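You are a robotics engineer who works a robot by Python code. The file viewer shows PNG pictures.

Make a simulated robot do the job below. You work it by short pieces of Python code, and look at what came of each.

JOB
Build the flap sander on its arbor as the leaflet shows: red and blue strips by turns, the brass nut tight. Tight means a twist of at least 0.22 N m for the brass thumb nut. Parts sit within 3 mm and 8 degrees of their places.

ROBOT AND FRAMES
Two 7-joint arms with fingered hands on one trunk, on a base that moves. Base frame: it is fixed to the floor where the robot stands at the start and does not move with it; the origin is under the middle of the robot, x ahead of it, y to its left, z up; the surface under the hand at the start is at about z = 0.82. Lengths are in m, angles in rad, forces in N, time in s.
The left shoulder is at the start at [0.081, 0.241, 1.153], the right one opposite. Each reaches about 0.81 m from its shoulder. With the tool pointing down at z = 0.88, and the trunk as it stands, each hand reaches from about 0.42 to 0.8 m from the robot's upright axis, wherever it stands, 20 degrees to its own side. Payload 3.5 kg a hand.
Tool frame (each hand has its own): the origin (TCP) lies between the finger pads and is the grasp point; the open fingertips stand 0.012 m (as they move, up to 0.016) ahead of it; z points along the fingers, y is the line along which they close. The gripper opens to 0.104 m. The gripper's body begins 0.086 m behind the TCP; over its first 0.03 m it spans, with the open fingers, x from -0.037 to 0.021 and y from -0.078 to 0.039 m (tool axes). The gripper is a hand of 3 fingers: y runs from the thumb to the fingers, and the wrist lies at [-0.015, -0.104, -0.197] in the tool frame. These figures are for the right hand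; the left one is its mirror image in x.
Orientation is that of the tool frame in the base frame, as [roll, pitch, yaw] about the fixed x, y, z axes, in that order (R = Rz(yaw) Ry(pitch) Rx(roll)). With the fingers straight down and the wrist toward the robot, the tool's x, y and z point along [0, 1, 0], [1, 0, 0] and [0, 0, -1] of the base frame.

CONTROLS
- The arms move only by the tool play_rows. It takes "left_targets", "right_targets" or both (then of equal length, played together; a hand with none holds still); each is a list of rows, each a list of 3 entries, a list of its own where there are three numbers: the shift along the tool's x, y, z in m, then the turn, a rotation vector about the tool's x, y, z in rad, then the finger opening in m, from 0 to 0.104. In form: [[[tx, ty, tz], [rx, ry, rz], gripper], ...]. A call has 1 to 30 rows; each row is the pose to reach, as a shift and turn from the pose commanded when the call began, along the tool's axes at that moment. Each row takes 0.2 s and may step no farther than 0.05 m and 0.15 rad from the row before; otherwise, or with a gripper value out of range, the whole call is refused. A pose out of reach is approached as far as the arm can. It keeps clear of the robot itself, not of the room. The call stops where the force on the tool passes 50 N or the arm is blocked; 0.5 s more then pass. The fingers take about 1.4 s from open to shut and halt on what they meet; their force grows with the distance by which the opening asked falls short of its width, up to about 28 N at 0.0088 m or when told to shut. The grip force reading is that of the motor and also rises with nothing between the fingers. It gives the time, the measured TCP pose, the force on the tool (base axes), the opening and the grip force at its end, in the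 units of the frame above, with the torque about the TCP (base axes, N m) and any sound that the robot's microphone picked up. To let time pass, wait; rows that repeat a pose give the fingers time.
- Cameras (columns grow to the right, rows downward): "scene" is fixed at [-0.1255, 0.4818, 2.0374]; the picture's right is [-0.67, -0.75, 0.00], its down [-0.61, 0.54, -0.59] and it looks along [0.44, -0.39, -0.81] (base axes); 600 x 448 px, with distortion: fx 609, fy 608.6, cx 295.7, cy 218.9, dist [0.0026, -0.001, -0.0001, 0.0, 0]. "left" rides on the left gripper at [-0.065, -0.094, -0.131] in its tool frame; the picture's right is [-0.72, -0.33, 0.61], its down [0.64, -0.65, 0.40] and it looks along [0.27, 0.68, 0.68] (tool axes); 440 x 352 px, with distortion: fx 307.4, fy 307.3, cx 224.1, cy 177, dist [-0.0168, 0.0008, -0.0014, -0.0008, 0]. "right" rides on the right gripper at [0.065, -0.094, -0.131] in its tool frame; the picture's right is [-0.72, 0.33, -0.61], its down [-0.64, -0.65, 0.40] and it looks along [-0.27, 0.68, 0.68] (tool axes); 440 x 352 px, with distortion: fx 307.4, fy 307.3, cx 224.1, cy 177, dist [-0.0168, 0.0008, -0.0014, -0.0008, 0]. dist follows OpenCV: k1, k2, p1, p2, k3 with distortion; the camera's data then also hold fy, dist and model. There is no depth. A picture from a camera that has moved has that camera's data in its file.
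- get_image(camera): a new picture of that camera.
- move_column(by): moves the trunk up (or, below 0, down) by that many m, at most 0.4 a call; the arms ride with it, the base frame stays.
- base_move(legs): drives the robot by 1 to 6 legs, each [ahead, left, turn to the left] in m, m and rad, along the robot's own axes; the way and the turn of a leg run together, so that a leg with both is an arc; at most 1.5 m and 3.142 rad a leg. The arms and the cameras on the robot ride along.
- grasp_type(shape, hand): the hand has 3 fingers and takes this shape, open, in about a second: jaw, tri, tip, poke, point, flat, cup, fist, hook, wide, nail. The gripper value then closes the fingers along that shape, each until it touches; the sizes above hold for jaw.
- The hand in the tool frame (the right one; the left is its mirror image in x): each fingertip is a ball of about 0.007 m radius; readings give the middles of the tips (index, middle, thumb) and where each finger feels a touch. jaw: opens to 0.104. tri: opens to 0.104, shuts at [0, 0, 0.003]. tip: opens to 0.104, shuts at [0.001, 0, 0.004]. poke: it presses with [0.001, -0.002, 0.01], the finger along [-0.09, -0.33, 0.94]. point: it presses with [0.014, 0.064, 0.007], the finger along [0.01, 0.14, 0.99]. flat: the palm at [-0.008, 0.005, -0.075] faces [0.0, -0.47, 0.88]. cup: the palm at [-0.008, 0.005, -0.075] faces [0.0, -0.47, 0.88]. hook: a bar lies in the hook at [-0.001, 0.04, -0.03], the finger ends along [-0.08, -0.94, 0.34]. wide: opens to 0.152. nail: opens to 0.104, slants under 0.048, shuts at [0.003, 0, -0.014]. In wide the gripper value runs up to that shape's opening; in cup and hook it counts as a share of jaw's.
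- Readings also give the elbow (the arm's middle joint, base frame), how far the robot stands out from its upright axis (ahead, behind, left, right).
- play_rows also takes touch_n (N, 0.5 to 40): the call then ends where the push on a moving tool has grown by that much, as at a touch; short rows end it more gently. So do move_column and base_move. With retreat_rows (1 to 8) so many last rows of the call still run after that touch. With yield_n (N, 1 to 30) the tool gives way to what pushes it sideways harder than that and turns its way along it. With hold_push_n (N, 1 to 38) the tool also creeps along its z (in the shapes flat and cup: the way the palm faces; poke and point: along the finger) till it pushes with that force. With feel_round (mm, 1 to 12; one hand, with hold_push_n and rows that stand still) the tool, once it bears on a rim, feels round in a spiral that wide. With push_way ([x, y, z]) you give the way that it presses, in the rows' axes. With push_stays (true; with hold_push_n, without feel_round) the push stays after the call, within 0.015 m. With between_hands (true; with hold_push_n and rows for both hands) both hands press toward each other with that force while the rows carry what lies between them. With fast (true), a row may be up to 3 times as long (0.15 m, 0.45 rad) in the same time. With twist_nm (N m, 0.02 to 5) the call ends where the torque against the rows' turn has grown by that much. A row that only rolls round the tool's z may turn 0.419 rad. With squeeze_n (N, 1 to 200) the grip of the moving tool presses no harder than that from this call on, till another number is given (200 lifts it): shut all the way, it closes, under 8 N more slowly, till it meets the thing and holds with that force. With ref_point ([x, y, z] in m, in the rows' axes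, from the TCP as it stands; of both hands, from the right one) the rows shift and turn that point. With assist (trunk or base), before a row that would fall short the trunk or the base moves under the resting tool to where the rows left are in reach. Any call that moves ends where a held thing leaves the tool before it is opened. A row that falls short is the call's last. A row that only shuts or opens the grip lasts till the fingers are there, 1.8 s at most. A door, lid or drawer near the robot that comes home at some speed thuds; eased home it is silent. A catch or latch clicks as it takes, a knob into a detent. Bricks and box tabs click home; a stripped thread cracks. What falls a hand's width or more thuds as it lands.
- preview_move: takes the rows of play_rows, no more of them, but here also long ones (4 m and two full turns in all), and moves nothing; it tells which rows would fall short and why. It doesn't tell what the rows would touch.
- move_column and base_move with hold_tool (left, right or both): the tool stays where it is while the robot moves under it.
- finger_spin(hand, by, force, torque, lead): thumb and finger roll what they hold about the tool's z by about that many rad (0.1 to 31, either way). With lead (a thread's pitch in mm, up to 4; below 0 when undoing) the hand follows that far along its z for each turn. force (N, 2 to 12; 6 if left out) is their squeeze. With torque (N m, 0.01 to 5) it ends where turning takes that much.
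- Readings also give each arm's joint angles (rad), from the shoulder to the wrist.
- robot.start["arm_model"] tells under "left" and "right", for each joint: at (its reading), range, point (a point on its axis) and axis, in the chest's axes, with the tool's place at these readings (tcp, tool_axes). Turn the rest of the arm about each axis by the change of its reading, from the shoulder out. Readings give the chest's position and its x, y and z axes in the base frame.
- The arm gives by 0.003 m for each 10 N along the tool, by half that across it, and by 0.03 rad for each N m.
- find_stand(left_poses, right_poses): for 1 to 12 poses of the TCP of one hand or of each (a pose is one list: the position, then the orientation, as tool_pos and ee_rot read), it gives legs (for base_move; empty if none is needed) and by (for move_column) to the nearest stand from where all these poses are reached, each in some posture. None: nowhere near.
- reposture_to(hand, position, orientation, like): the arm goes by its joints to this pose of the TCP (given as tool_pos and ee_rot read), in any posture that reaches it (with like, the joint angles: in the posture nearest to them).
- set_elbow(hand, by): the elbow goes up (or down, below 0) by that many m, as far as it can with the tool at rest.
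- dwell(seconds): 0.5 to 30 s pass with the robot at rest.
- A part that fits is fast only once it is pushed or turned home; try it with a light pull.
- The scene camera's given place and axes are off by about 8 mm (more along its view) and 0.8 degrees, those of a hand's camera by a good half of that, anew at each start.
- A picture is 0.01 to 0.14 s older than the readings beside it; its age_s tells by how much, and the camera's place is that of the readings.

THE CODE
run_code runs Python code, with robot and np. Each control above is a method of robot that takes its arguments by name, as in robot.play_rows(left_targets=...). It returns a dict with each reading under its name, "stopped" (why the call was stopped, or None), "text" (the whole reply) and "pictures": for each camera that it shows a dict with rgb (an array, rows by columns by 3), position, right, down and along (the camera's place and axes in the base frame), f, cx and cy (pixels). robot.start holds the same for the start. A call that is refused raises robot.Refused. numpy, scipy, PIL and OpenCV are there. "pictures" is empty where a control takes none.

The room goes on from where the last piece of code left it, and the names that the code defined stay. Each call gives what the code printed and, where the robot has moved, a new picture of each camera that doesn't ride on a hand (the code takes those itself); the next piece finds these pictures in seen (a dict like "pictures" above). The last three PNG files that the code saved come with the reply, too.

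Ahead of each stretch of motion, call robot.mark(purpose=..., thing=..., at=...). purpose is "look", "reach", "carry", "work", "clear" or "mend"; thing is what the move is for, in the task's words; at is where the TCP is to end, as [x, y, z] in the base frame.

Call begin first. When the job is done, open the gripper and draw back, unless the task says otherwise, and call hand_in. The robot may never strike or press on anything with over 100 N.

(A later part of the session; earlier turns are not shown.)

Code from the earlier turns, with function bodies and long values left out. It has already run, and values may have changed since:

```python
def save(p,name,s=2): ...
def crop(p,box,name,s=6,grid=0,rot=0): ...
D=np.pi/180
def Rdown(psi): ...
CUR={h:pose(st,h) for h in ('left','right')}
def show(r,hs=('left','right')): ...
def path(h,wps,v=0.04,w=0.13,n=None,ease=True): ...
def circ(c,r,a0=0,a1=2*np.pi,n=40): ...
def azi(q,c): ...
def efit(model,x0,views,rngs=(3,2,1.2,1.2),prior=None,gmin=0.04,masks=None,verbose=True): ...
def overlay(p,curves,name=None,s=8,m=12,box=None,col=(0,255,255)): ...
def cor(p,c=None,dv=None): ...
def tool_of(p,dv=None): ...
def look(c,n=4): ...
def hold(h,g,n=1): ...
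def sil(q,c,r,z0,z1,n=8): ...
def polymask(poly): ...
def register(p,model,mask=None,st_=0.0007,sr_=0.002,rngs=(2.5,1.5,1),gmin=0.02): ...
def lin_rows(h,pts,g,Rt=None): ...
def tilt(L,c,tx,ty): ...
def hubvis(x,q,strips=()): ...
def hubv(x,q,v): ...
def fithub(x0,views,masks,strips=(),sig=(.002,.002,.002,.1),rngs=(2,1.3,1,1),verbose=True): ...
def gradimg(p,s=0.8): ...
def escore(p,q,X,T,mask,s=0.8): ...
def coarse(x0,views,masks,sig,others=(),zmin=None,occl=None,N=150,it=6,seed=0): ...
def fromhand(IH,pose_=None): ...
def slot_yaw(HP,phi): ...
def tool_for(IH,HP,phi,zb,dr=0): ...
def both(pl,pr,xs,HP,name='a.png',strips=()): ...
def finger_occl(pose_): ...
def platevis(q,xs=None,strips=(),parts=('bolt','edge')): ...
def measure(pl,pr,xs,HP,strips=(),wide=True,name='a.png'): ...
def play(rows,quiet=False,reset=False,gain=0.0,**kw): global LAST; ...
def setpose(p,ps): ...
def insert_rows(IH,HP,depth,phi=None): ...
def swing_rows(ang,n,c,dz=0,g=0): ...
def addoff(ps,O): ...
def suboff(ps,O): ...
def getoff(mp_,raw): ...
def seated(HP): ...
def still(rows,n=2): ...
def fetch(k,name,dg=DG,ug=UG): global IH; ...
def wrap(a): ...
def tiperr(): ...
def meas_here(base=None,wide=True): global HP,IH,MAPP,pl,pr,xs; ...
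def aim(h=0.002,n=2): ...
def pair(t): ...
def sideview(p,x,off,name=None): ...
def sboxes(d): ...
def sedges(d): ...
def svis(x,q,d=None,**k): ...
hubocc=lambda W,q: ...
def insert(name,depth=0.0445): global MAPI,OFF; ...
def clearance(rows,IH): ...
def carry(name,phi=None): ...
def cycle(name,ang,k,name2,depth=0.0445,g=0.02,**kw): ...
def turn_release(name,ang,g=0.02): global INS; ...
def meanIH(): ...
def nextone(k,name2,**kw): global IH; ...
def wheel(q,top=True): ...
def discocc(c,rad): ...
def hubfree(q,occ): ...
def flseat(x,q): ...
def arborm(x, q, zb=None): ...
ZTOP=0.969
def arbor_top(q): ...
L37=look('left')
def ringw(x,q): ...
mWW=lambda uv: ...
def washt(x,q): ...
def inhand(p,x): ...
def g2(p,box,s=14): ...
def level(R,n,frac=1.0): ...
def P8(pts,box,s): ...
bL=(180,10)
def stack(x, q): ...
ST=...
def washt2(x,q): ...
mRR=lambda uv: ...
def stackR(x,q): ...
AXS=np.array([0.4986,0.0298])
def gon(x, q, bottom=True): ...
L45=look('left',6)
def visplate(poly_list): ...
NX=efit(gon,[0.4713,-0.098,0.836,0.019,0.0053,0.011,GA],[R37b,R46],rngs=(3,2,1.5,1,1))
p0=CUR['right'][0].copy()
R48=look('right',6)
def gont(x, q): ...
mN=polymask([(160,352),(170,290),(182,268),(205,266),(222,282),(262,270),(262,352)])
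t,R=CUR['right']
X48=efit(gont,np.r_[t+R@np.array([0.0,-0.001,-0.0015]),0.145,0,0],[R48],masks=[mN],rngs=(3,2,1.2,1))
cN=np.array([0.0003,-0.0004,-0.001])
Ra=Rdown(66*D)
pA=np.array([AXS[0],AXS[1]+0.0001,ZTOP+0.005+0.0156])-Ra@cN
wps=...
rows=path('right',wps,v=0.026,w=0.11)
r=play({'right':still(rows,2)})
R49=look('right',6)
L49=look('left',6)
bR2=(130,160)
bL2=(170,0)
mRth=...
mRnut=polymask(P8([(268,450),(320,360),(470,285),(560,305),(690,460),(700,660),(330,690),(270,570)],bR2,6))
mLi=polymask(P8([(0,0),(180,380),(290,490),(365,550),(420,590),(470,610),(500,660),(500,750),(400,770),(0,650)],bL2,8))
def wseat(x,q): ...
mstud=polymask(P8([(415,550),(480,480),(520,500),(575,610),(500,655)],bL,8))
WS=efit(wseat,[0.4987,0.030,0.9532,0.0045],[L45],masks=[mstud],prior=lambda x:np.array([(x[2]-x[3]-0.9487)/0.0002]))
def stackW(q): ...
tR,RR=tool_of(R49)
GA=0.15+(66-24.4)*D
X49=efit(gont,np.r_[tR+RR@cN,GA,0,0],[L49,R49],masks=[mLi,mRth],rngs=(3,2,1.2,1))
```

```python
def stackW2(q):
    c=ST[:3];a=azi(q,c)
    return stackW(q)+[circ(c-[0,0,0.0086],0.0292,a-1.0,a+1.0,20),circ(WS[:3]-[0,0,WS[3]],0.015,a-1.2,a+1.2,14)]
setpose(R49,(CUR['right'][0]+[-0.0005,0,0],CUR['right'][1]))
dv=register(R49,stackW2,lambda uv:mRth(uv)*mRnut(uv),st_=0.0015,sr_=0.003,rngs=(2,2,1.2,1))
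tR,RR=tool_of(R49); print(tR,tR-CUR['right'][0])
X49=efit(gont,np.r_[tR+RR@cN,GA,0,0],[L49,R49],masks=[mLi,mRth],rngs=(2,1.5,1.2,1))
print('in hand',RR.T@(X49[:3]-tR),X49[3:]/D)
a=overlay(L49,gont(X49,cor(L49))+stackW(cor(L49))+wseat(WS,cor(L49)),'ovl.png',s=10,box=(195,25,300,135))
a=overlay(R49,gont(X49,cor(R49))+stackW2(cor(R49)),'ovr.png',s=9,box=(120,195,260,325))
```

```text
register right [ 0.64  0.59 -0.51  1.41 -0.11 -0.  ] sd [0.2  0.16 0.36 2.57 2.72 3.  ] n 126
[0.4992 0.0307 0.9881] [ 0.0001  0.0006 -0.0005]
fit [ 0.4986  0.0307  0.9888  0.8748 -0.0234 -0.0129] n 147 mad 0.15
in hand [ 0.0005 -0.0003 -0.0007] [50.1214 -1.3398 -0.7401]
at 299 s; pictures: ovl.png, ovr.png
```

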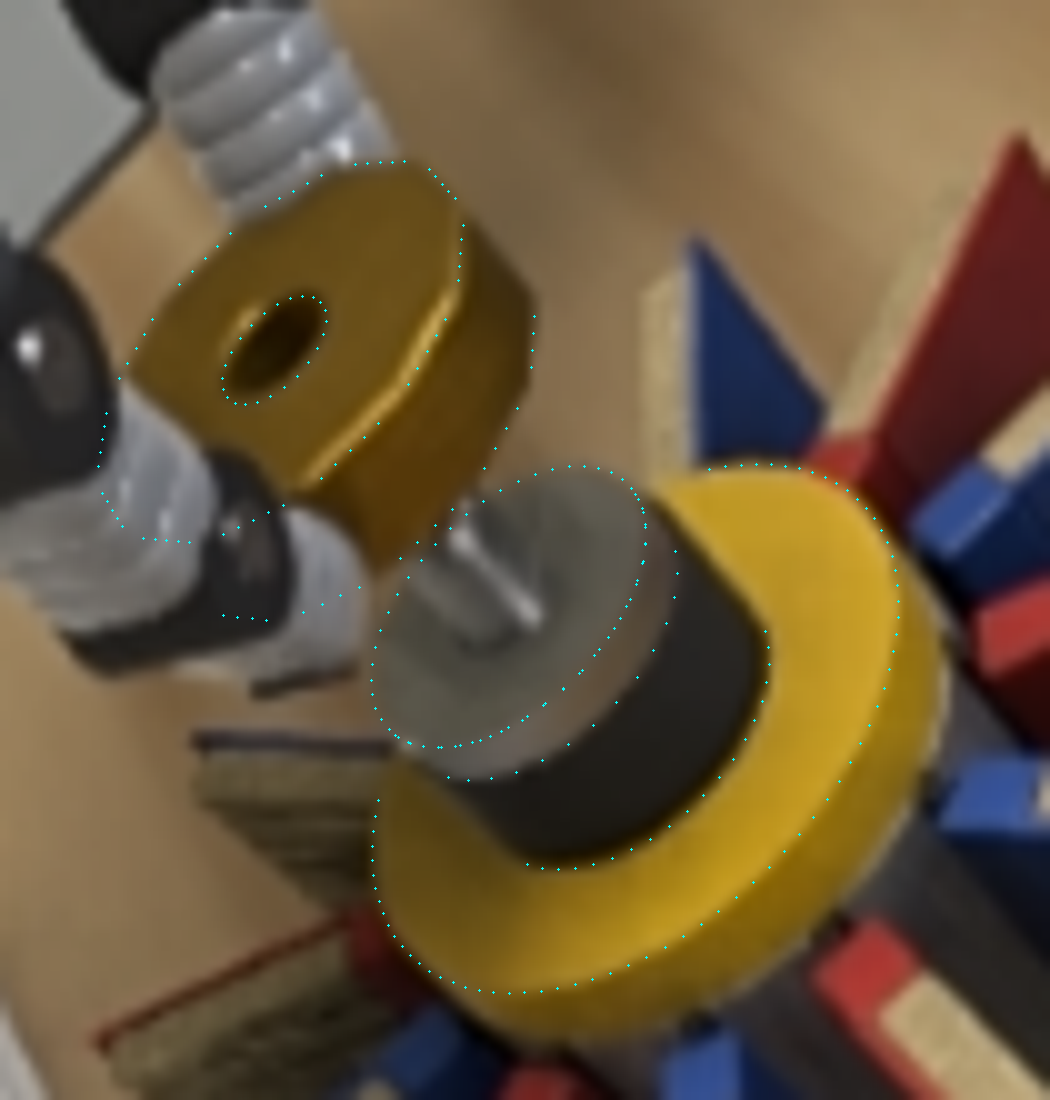

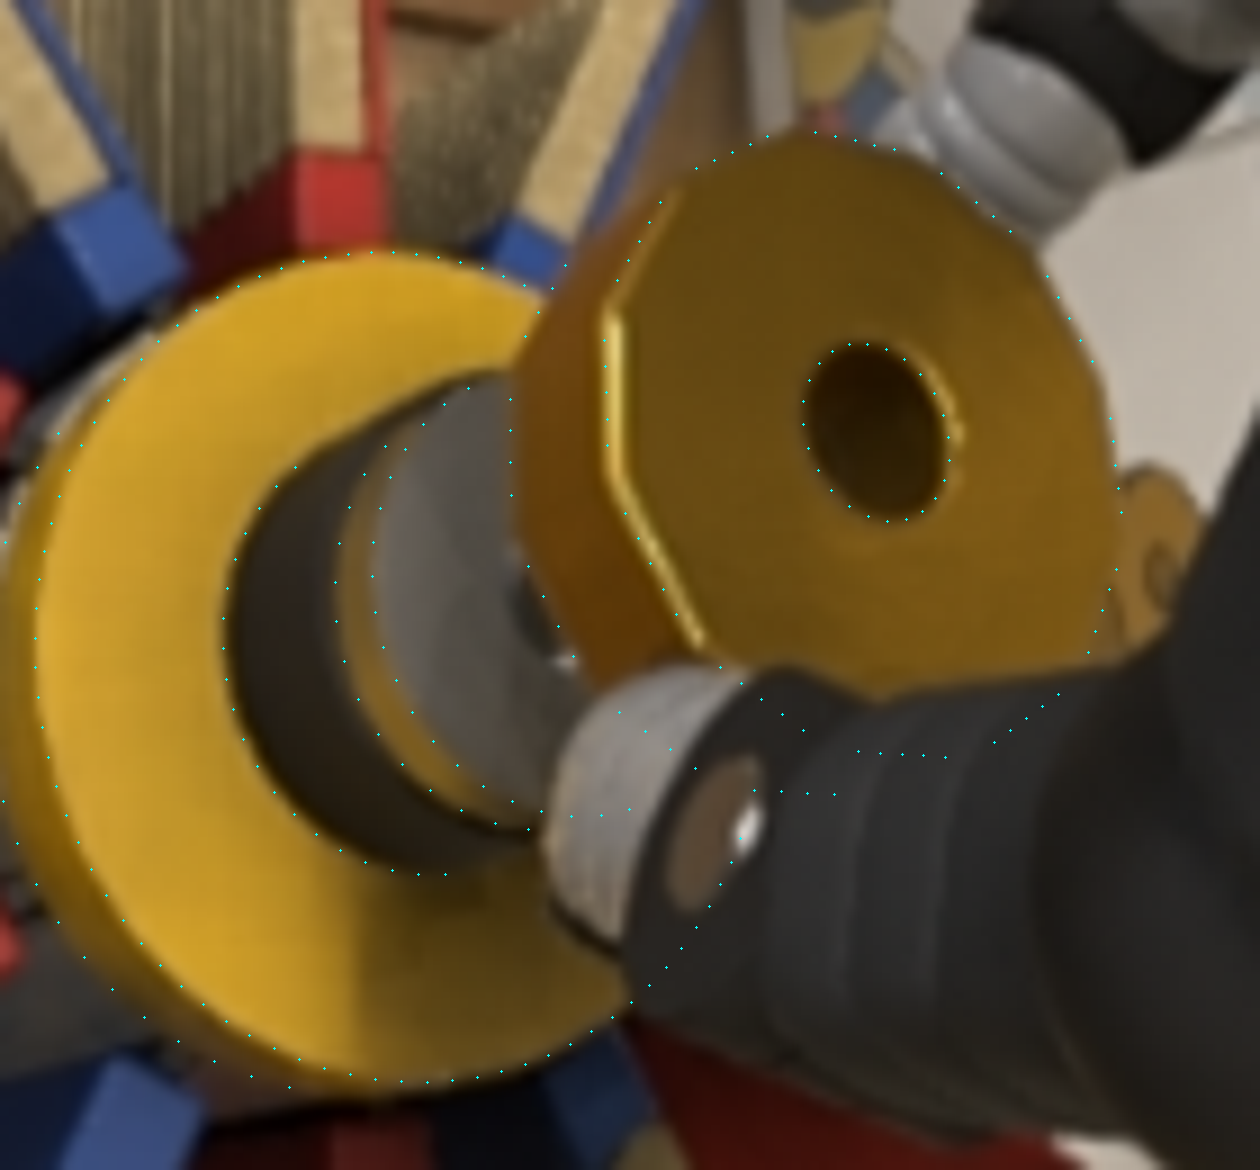

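```python
AXS=np.array([0.4989,0.0298])
cN,nN=inhand(R49,np.r_[X49[:3],X49[4:6]])
Rc=level(RR,nN,0.6)@RR.T
bN=cN-0.0156*nN
dp=np.r_[AXS,0]-np.r_[((Rc@RR)@bN+tR)[:2],0]; print(dp)
Rt=Rc@CUR['right'][1]; p0=CUR['right'][0]+dp
robot.mark(purpose='carry',thing='brass thumb nut',at=[0.499,0.030,0.982])
zs=[0.001,0.002,0.003,0.004,0.005,0.006,0.007,0.008,0.0095,0.011,0.0125,0.014]
r=play({'right':lin_rows('right',[p0-[0,0,z] for z in zs],0.0,Rt)},touch_n=3)
R50=look('right',6); L50=look('left',6); setpose(L50,tool_of(L37))
crop(R50,(130,160,300,340),'r42.png',s=6); crop(L50,(170,0,310,140),'l42.png',s=8)
```

```text
[ 0.0002 -0.0007  0.    ]
right meas-pred mm [0.1 1.2 2.8] mrad [-3.4 -2.6 -1.8] CUR [0.4993 0.0294 0.9746]
t 301.8 stopped None
  right [0.4994 0.0306 0.9774] psi 65.9 z [-0.0051  0.0106 -0.9999] F [-0.3, 0.6, 1.6] M [0.02, 0.01, 0.03] w 0.0304 g 14.8
   right_touch: [[0.0001, 0.0168, 0.0039], -, [0.0011, -0.0191, 0.0031]] | right joints allow a turn about the tool's z of: [2.793, -1.571]
at 302 s; pictures: scene, r42.png, l42.png
```

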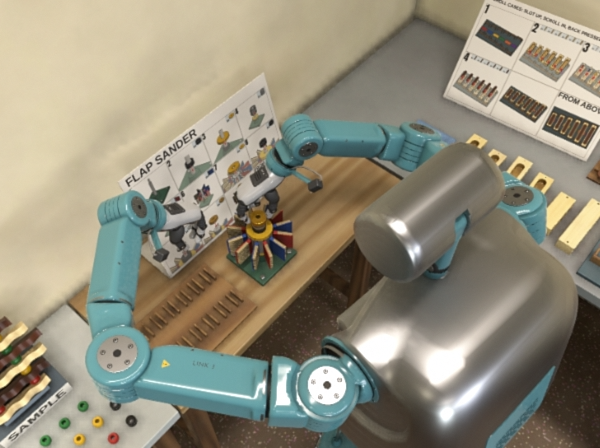

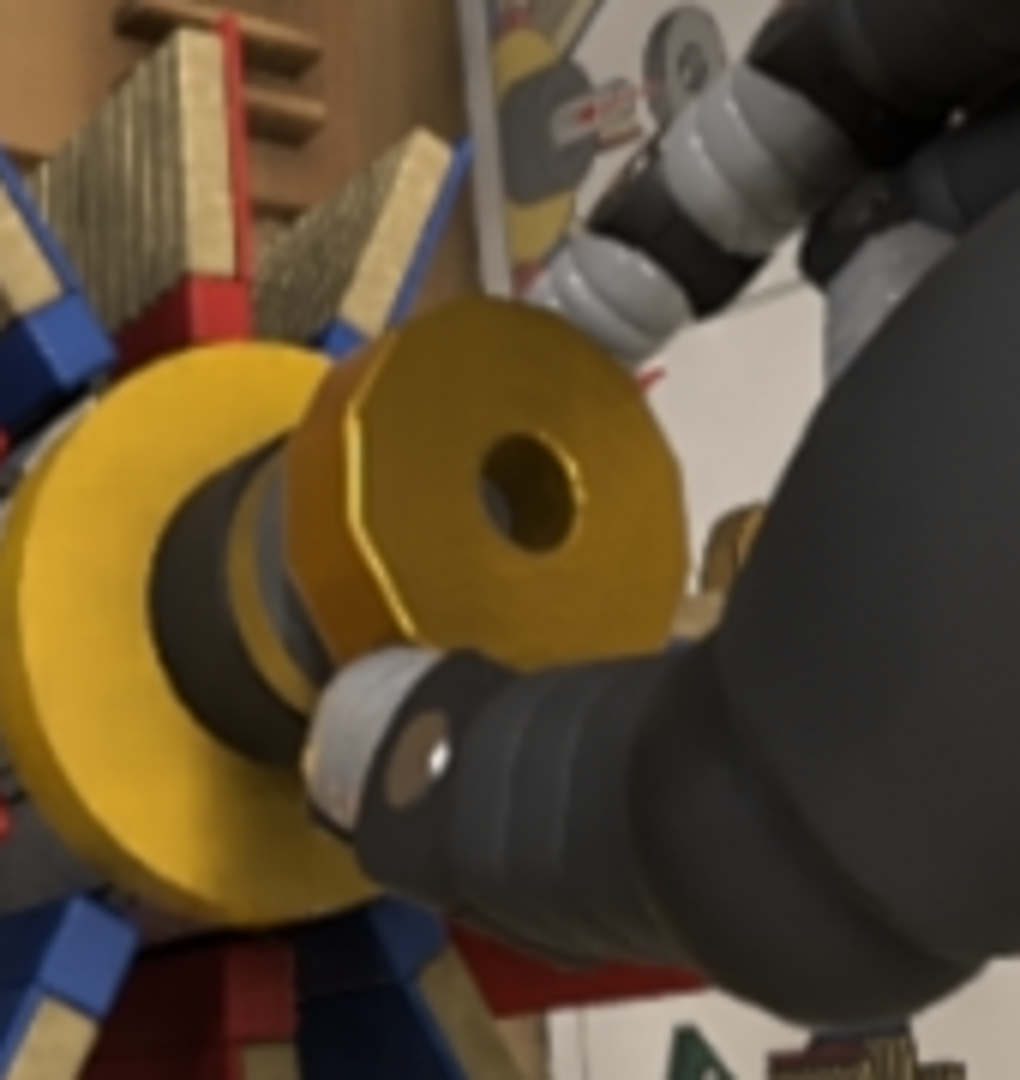

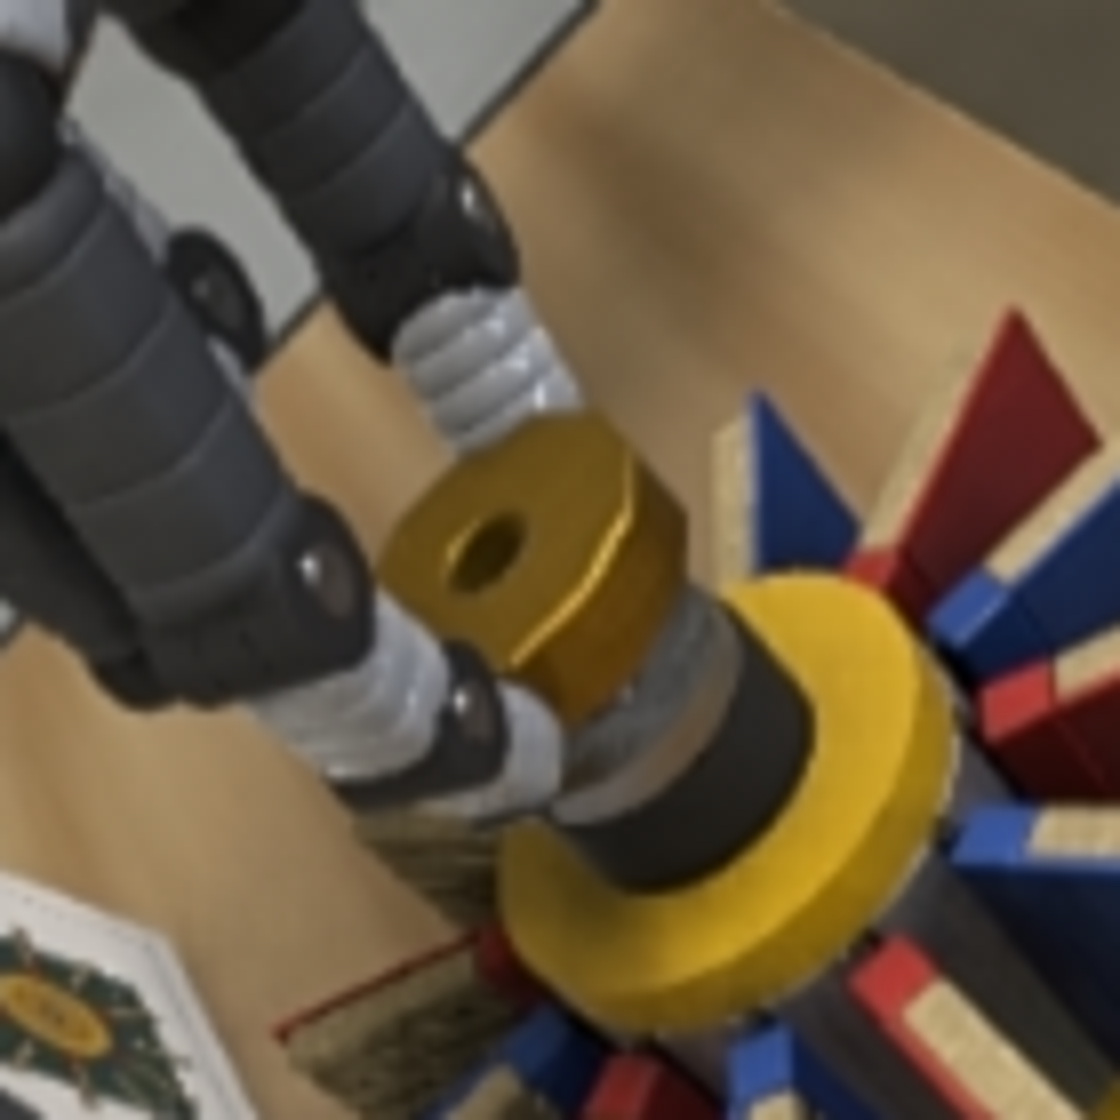

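```python
mLi2=polymask(P8([(0,0),(260,470),(370,575),(440,630),(500,670),(540,695),(570,740),(565,810),(470,840),(0,750)],bL2,8))
def nutL(L,x0,mask,rngs=(3,2,1.2,1)):
    global GA
    best=None
    for da in (0,10*D,20*D):
        GA=x0[3]+da
        x=efit(lambda x,q:gont(np.r_[x,0,0],q),np.r_[x0[:3],GA],[L],masks=[mask],prior=lambda x:np.array([(x[1]-0.0300)/0.00002]),rngs=rngs,verbose=False)
        print(np.round(x[:3],5),round(x[3]/D%30,1))
        best=x if best is None else best
    return best
X50=nutL(L50,np.r_[0.4988,0.030,0.976,0.875],mLi2)
setpose(R50,(tR+dp-[0,0,0.0132],Rc@RR))
dv=register(R50,stackW2,lambda uv:mRth(uv)*mRnut(uv),st_=0.001,sr_=0.003,rngs=(2,2,1.2,1))
GA=0.875
X50b=efit(gont,np.r_[X50,0,0],[L50,R50],masks=[mLi2,mRth],rngs=(2,1.5,1.2,1)); print(X50b[3:]/D, tool_of(R50)[0], inhand(R50,np.r_[X50b[:3],X50b[4:6]]))
robot.mark(purpose='work',thing='brass thumb nut',at=[0.499,0.030,0.969])
r=robot.finger_spin(hand='right',by=6.28,force=6,torque=0.3,lead=1.5); LAST=r
print(r['text'])
R51=look('right',6); L51=look('left',6); setpose(L51,tool_of(L37))
crop(R51,(130,160,300,340),'r42.png',s=6); crop(L51,(170,0,310,140),'l42.png',s=8)
```

```text
[0.4988 0.03   0.9764] 21.3
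[0.4988 0.03   0.9764] 21.3
[0.4988 0.03   0.9764] 21.2
register right [-0.08 -0.1   0.33  0.39  0.01  0.01] sd [0.19 0.15 0.38 2.68 2.79 3.  ] n 106
fit [ 0.4988  0.0301  0.9764  0.8779 -0.0079 -0.0013] n 154 mad 0.15
[50.2975 -0.4541 -0.0724] [0.4993 0.0299 0.9752] (array([ 0.0006,  0.    , -0.0012]), array([ 0.0178,  0.0181, -0.9997]))
time_s: 322.3
left_tool_pos: [0.5397, 0.1779, 0.9865]
left_ee_rot: [3.139, 0.0, 0.122]
left_wrist_force: [0.0, -0.6, -0.1]
left_moment: [0.0, -0.02, -0.03]
left_width: 0.0134
left_gripper_force: 0.1
left_shape: jaw
left_fingertips: [[-0.0058, 0.0144, 0.0039], [0.0105, 0.0143, 0.0037], [0.0002, -0.0154, 0.0028]]
left_joint angles: [1.869, 0.81, -1.662, 1.503, 2.138, -1.124, -0.871]
left_elbow: [0.3082, 0.4379, 1.179]
right_tool_pos: [0.5001, 0.0302, 0.9731]
right_ee_rot: [3.138, -0.011, 2.722]
right_wrist_force: [-0.1, -0.7, -0.4]
right_moment: [-0.01, 0.0, 0.01]
right_width: 0.039
right_gripper_force: 0.1
right_shape: tip
right_fingertips: [[0.0063, 0.026, 0.0043], [-0.0086, -0.0027, -0.0513], [-0.0061, -0.0281, 0.0033]]
right_joint angles: [1.374, 0.297, -1.031, 1.703, 1.199, -1.368, 0.082]
right_elbow: [0.3622, -0.3049, 1.0581]
trunk travel left (down, up): [-0.25, 0.504]
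robot x, y, heading: [0.0009, -0.0005, -0.001]
stands out: [0.595, 0.24, 0.507, 0.374]
chest position: [0.061, -0.0003, 1.156]
chest axes: [[0.9852, 0.0, -0.1712], [0.0, 1.0, 0.0], [0.1712, 0.0, 0.9852]]
fingers rolled: 6.231
strokes: 10
at 322 s; pictures: scene, r42.png, l42.png
```

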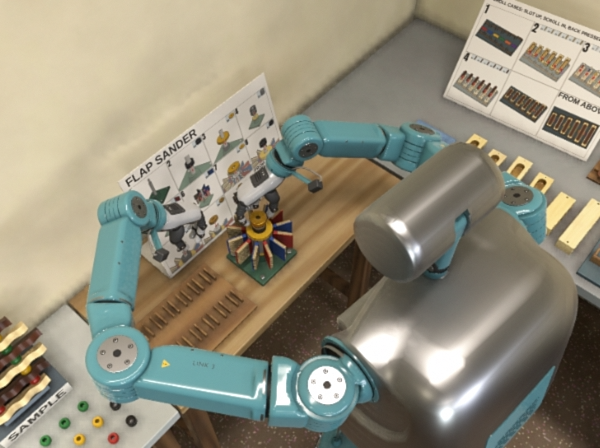

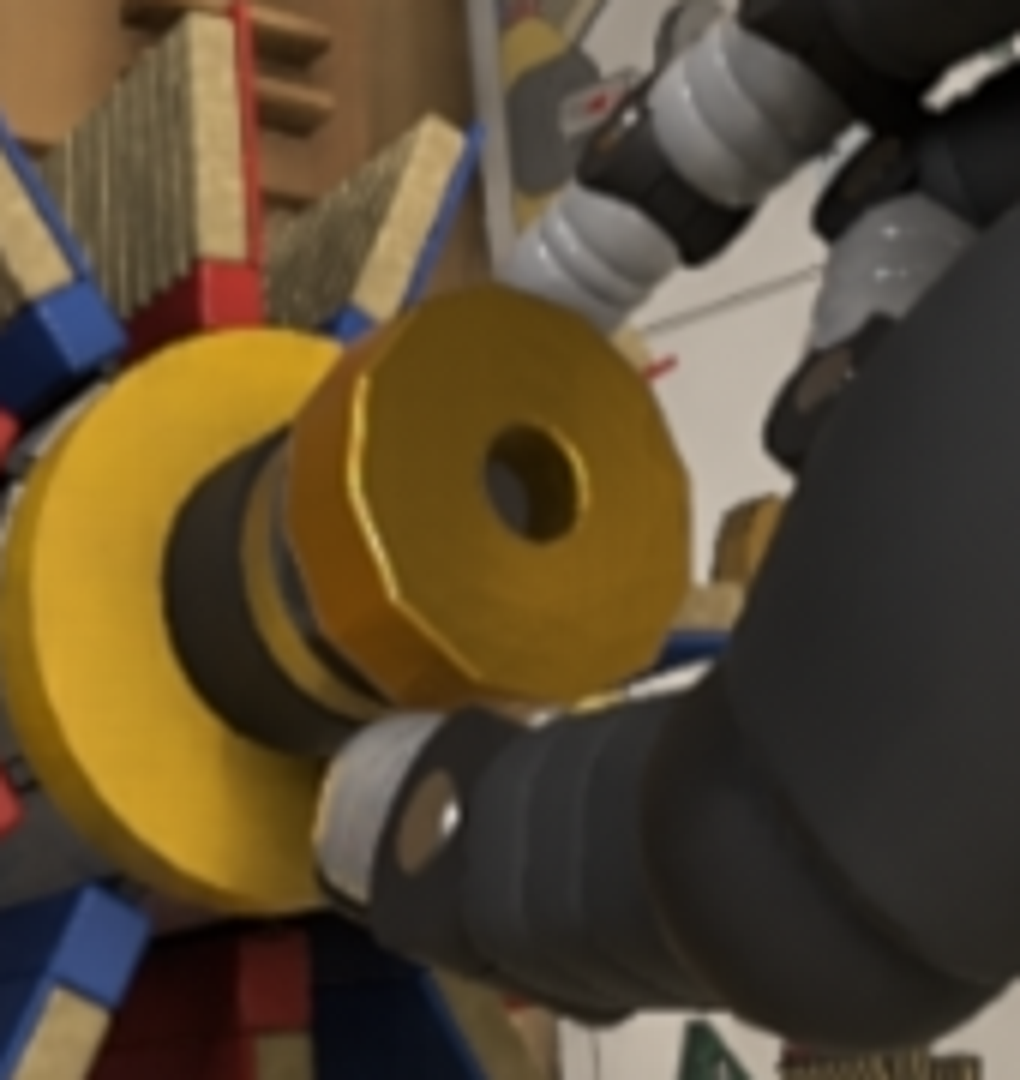

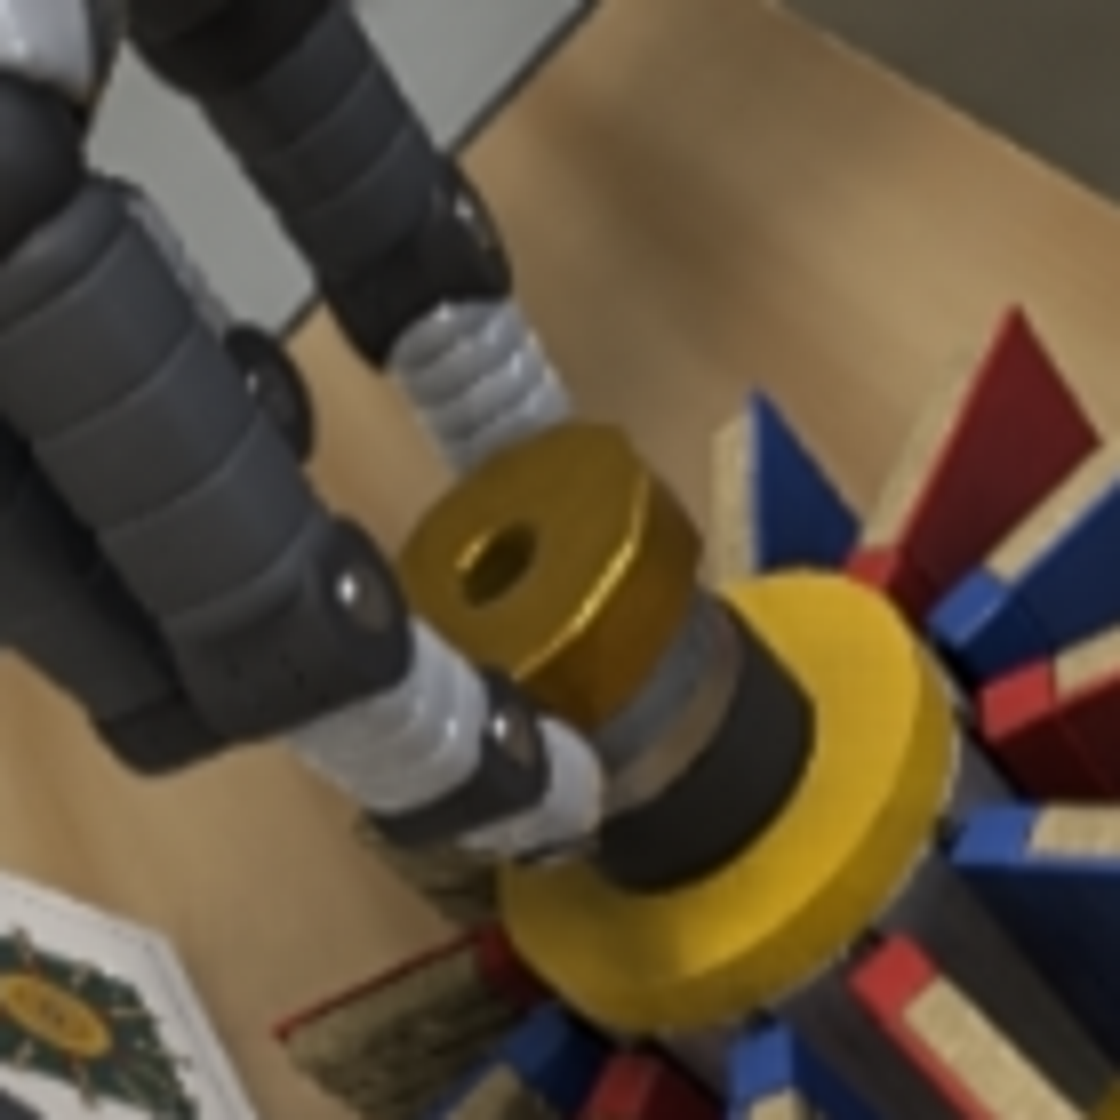

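```python
mLi3=polymask(P8([(0,0),(280,490),(400,590),(470,660),(520,680),(580,720),(610,780),(600,850),(500,870),(0,780)],bL2,8))
mRth2=polymask(P8([(300,850),(320,760),(380,700),(480,695),(540,700),(690,670),(730,560),(1020,200),(1020,1080),(560,1020),(350,930)],bR2,6))
X51=nutL(L51,np.r_[0.4988,0.030,0.975,0.875],mLi3)
t50,R50t=tool_of(R50)
setpose(R51,(t50-[0,0,0.002],R50t))
mRnut2=polymask(P8([(268,450),(320,350),(470,275),(570,295),(700,460),(710,690),(380,730),(270,570)],bR2,6))
dv=register(R51,stackW2,lambda uv:mRth2(uv)*mRnut2(uv),st_=0.001,sr_=0.003,rngs=(2,2,1.2,1))
GA=X51[3]
X51b=efit(gont,np.r_[X51,0,0],[L51,R51],masks=[mLi3,mRth2],rngs=(2,1.5,1.2,1)); print(X51b[3:]/D, tool_of(R51)[0], inhand(R51,np.r_[X51b[:3],X51b[4:6]]))
a=overlay(L51,gont(X51b,cor(L51))+stackW(cor(L51)),'ovl.png',s=10,box=(195,25,300,135))
a=overlay(R51,gont(X51b,cor(R51))+stackW2(cor(R51)),'ovr.png',s=9,box=(120,195,260,325))
```

```text
[0.4986 0.03   0.9743] 13.9
[0.4986 0.03   0.9744] 13.7
[0.4986 0.03   0.9743] 13.9
register right [ 0.   -0.63 -0.6  -0.05 -0.43  0.02] sd [0.2  0.16 0.41 2.65 2.83 3.  ] n 102
fit [ 0.4986  0.0302  0.9745  0.7627 -0.0077 -0.0074] n 156 mad 0.15
[43.6995 -0.4429 -0.4233] [0.4993 0.0293 0.9726] (array([ 0.001 ,  0.0006, -0.0018]), array([ 0.0229,  0.0155, -0.9996]))
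at 322 s; pictures: ovl.png, ovr.png
```

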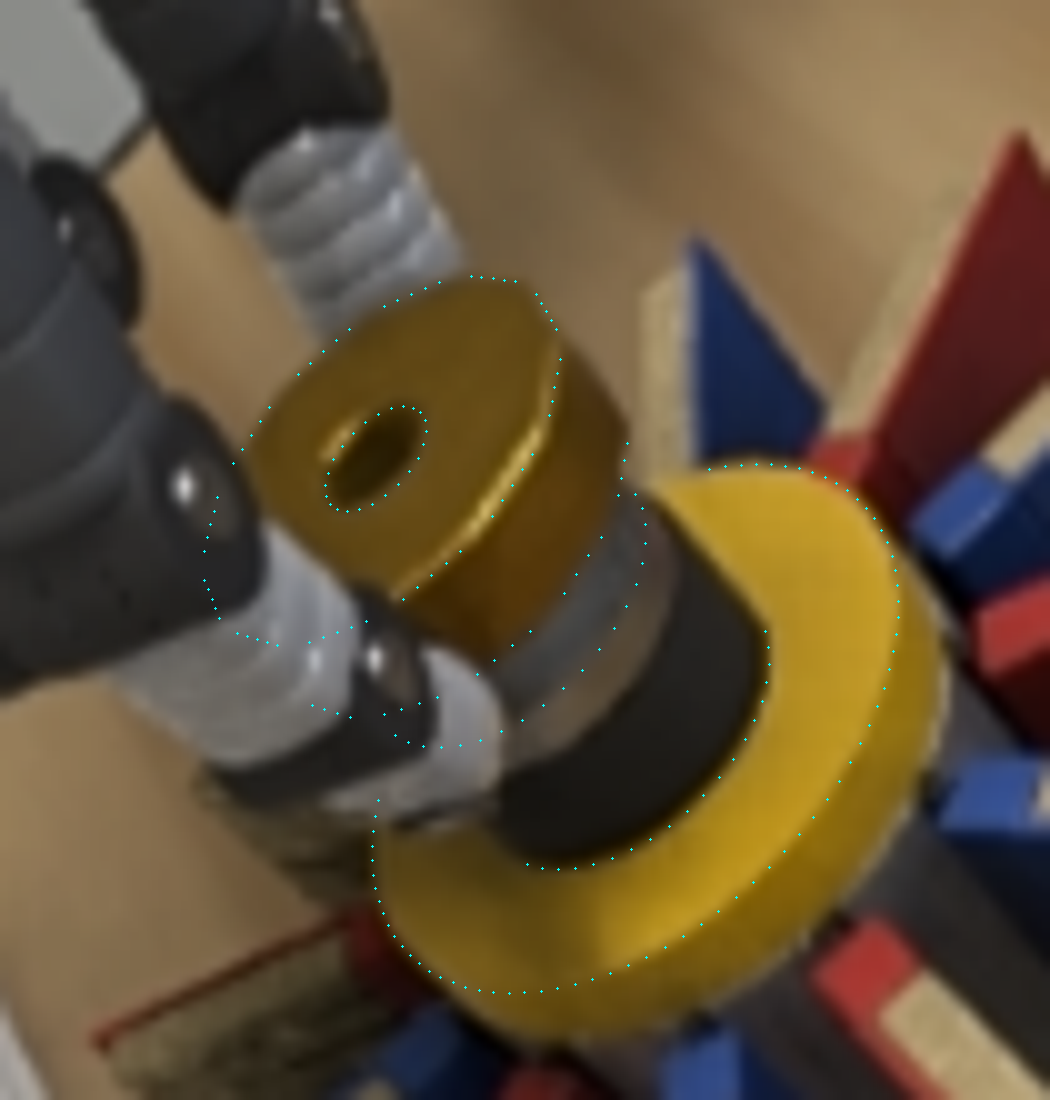

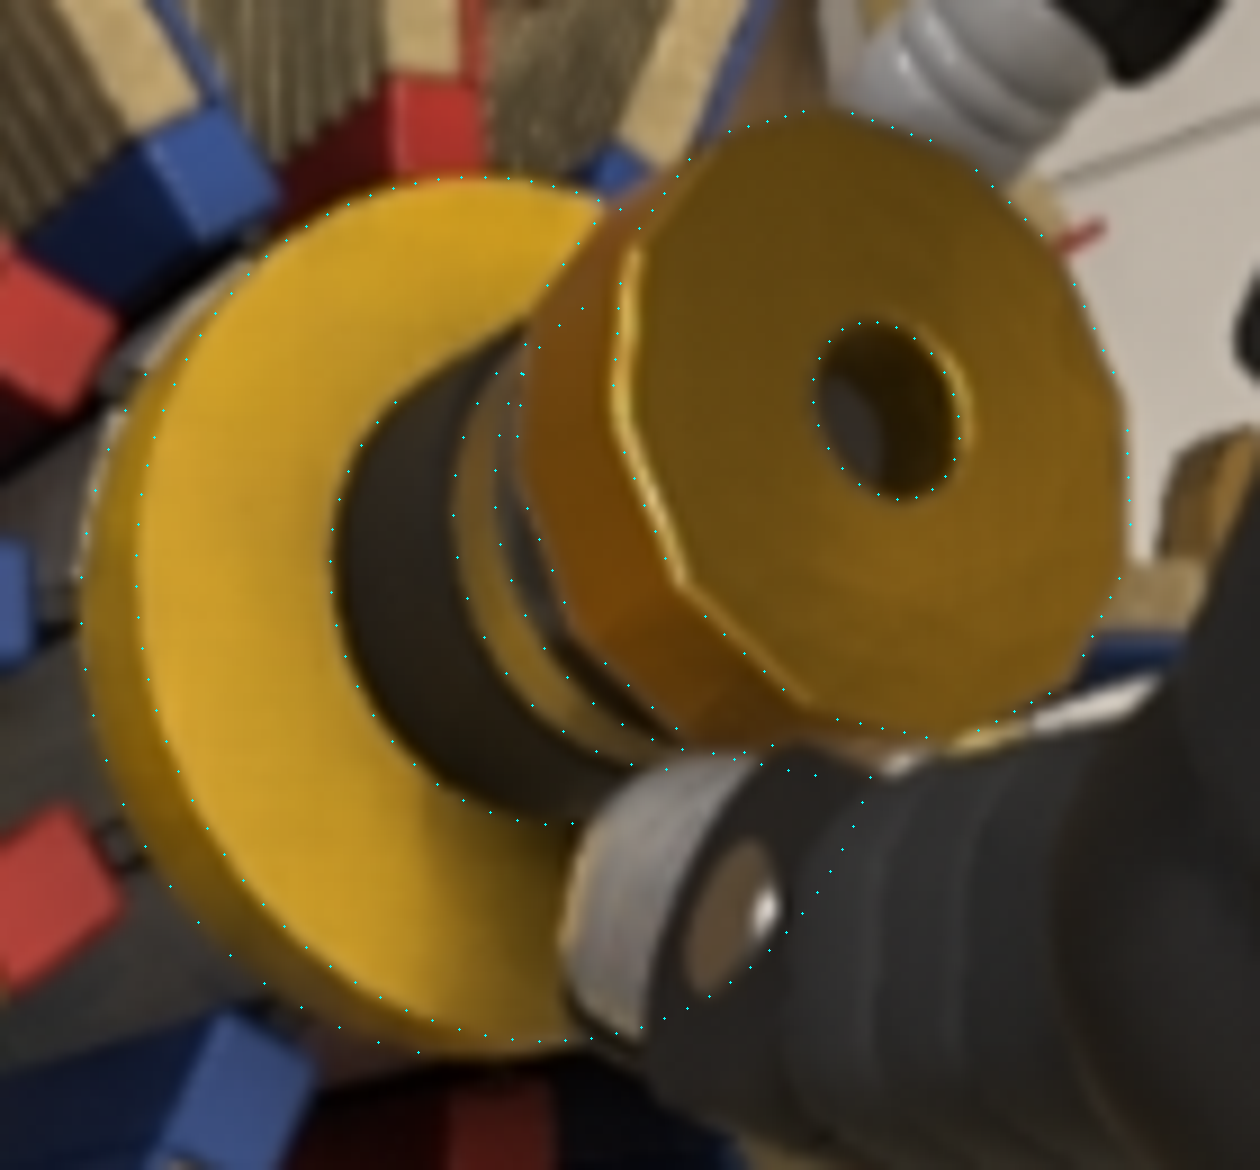

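```python
robot.mark(purpose='work',thing='brass thumb nut',at=[0.499,0.030,0.968])
r=robot.finger_spin(hand='right',by=18.5,force=6,torque=0.3,lead=2.0); LAST=r
show(r,('right',)); print(r['right_fingertips'])
R52=look('right',6); L52=look('left',6); setpose(L52,tool_of(L37))
crop(R52,(130,160,300,340),'r42.png',s=6); crop(L52,(170,0,310,140),'l42.png',s=8)
```

```text
t 382.6 stopped the grip shut on nothing
  right [0.4766 0.0111 0.9718] psi -94.5 z [-0.0055  0.0191 -0.9998] F [-1.7, -0.1, 0.5] M [0.0, -0.02, 0.0] w 0.0001 g 8.8
   left_mean force: [-0.13, -0.11, 0.11] | right_mean force: [-1.7, -0.48, 0.36] | fingers rolled: 16.301 | strokes: 22 | stopped: the grip shut on nothing
[[0.0017, 0.0021, 0.0035], [-0.0092, -0.0038, -0.0471], [-0.0033, -0.0068, 0.0038]]
at 388 s; pictures: scene, r42.png, l42.png
```

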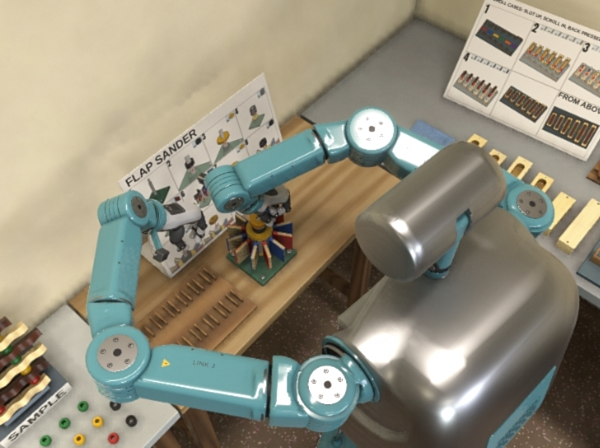

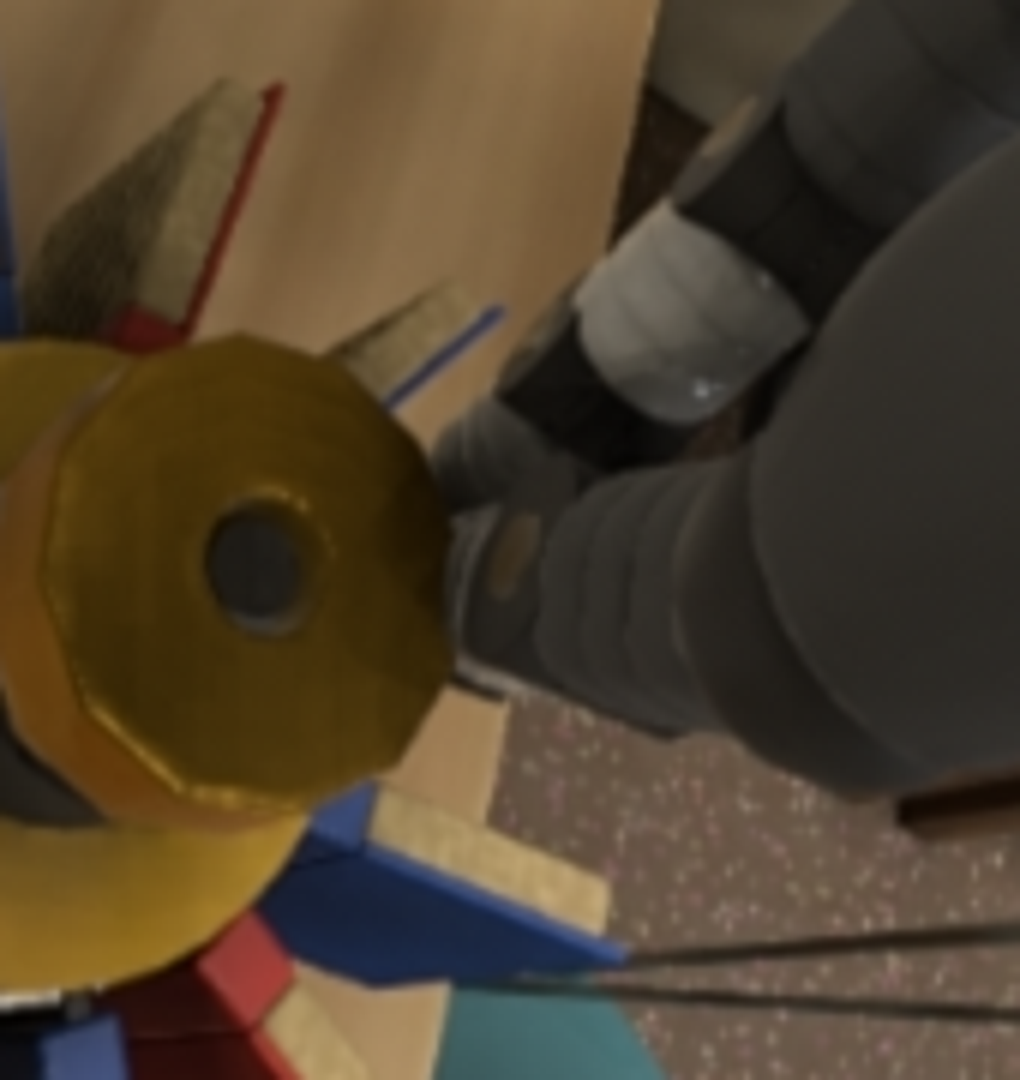

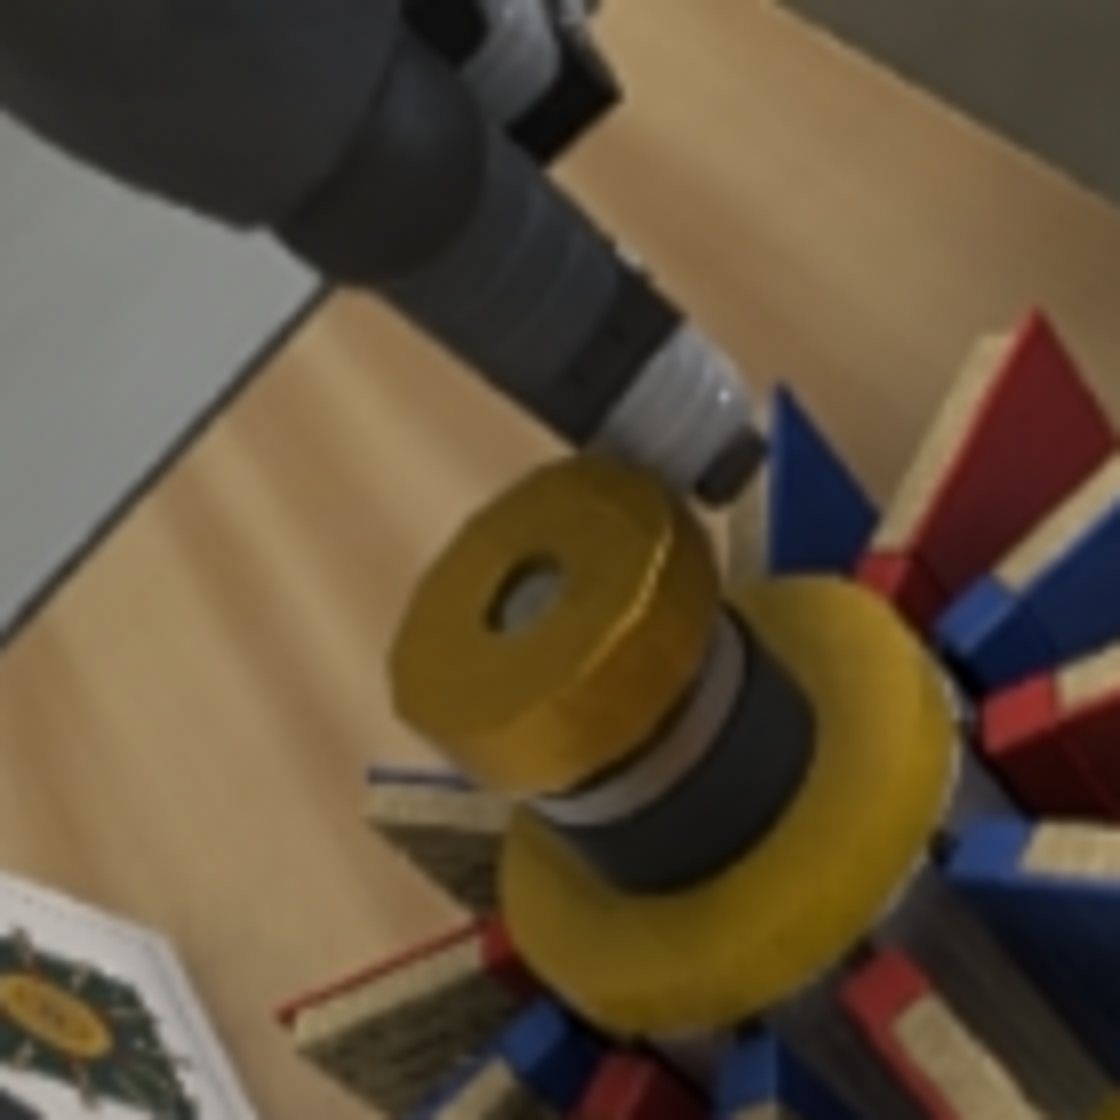

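```python
print(r['text'])
save(R52,'r52.png',3); save(L52,'l52.png',3)
S52=look('scene',6); crop(S52,(120,80,420,320),'s52.png',s=5)
```

```text
time_s: 382.6
left_tool_pos: [0.5395, 0.1778, 0.9867]
left_ee_rot: [3.139, 0.0, 0.122]
left_wrist_force: [-0.9, -0.4, 0.3]
left_mean force: [-0.13, -0.11, 0.11]
left_moment: [0.01, 0.01, 0.02]
left_width: 0.0134
left_gripper_force: 0.1
left_shape: jaw
left_fingertips: [[-0.0058, 0.0144, 0.0039], [0.0105, 0.0143, 0.0037], [0.0002, -0.0154, 0.0028]]
left_joint angles: [1.862, 0.808, -1.663, 1.499, 2.136, -1.121, -0.876]
left_elbow: [0.3059, 0.4404, 1.1815]
right_tool_pos: [0.4766, 0.0111, 0.9718]
right_ee_rot: [-3.123, 0.007, -0.078]
right_wrist_force: [-1.7, -0.1, 0.5]
right_mean force: [-1.7, -0.48, 0.36]
right_moment: [0.0, -0.02, 0.0]
right_width: 0.0001
right_gripper_force: 8.8
right_shape: tip
right_fingertips: [[0.0017, 0.0021, 0.0035], [-0.0092, -0.0038, -0.0471], [-0.0033, -0.0068, 0.0038]]
right_joint angles: [1.96, -0.243, -1.843, 1.08, 1.775, -2.005, 2.89]
right_elbow: [0.3606, -0.1406, 1.2125]
trunk travel left (down, up): [-0.251, 0.503]
robot x, y, heading: [0.0009, -0.0005, -0.001]
stands out: [0.595, 0.24, 0.506, 0.304]
chest position: [0.0597, -0.001, 1.1601]
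chest axes: [[0.9858, 0.0, -0.1682], [0.0, 1.0, 0.0001], [0.1682, -0.0001, 0.9858]]
fingers rolled: 16.301
strokes: 22
stopped: the grip shut on nothing
at 393 s; pictures: r52.png, l52.png, s52.png
```

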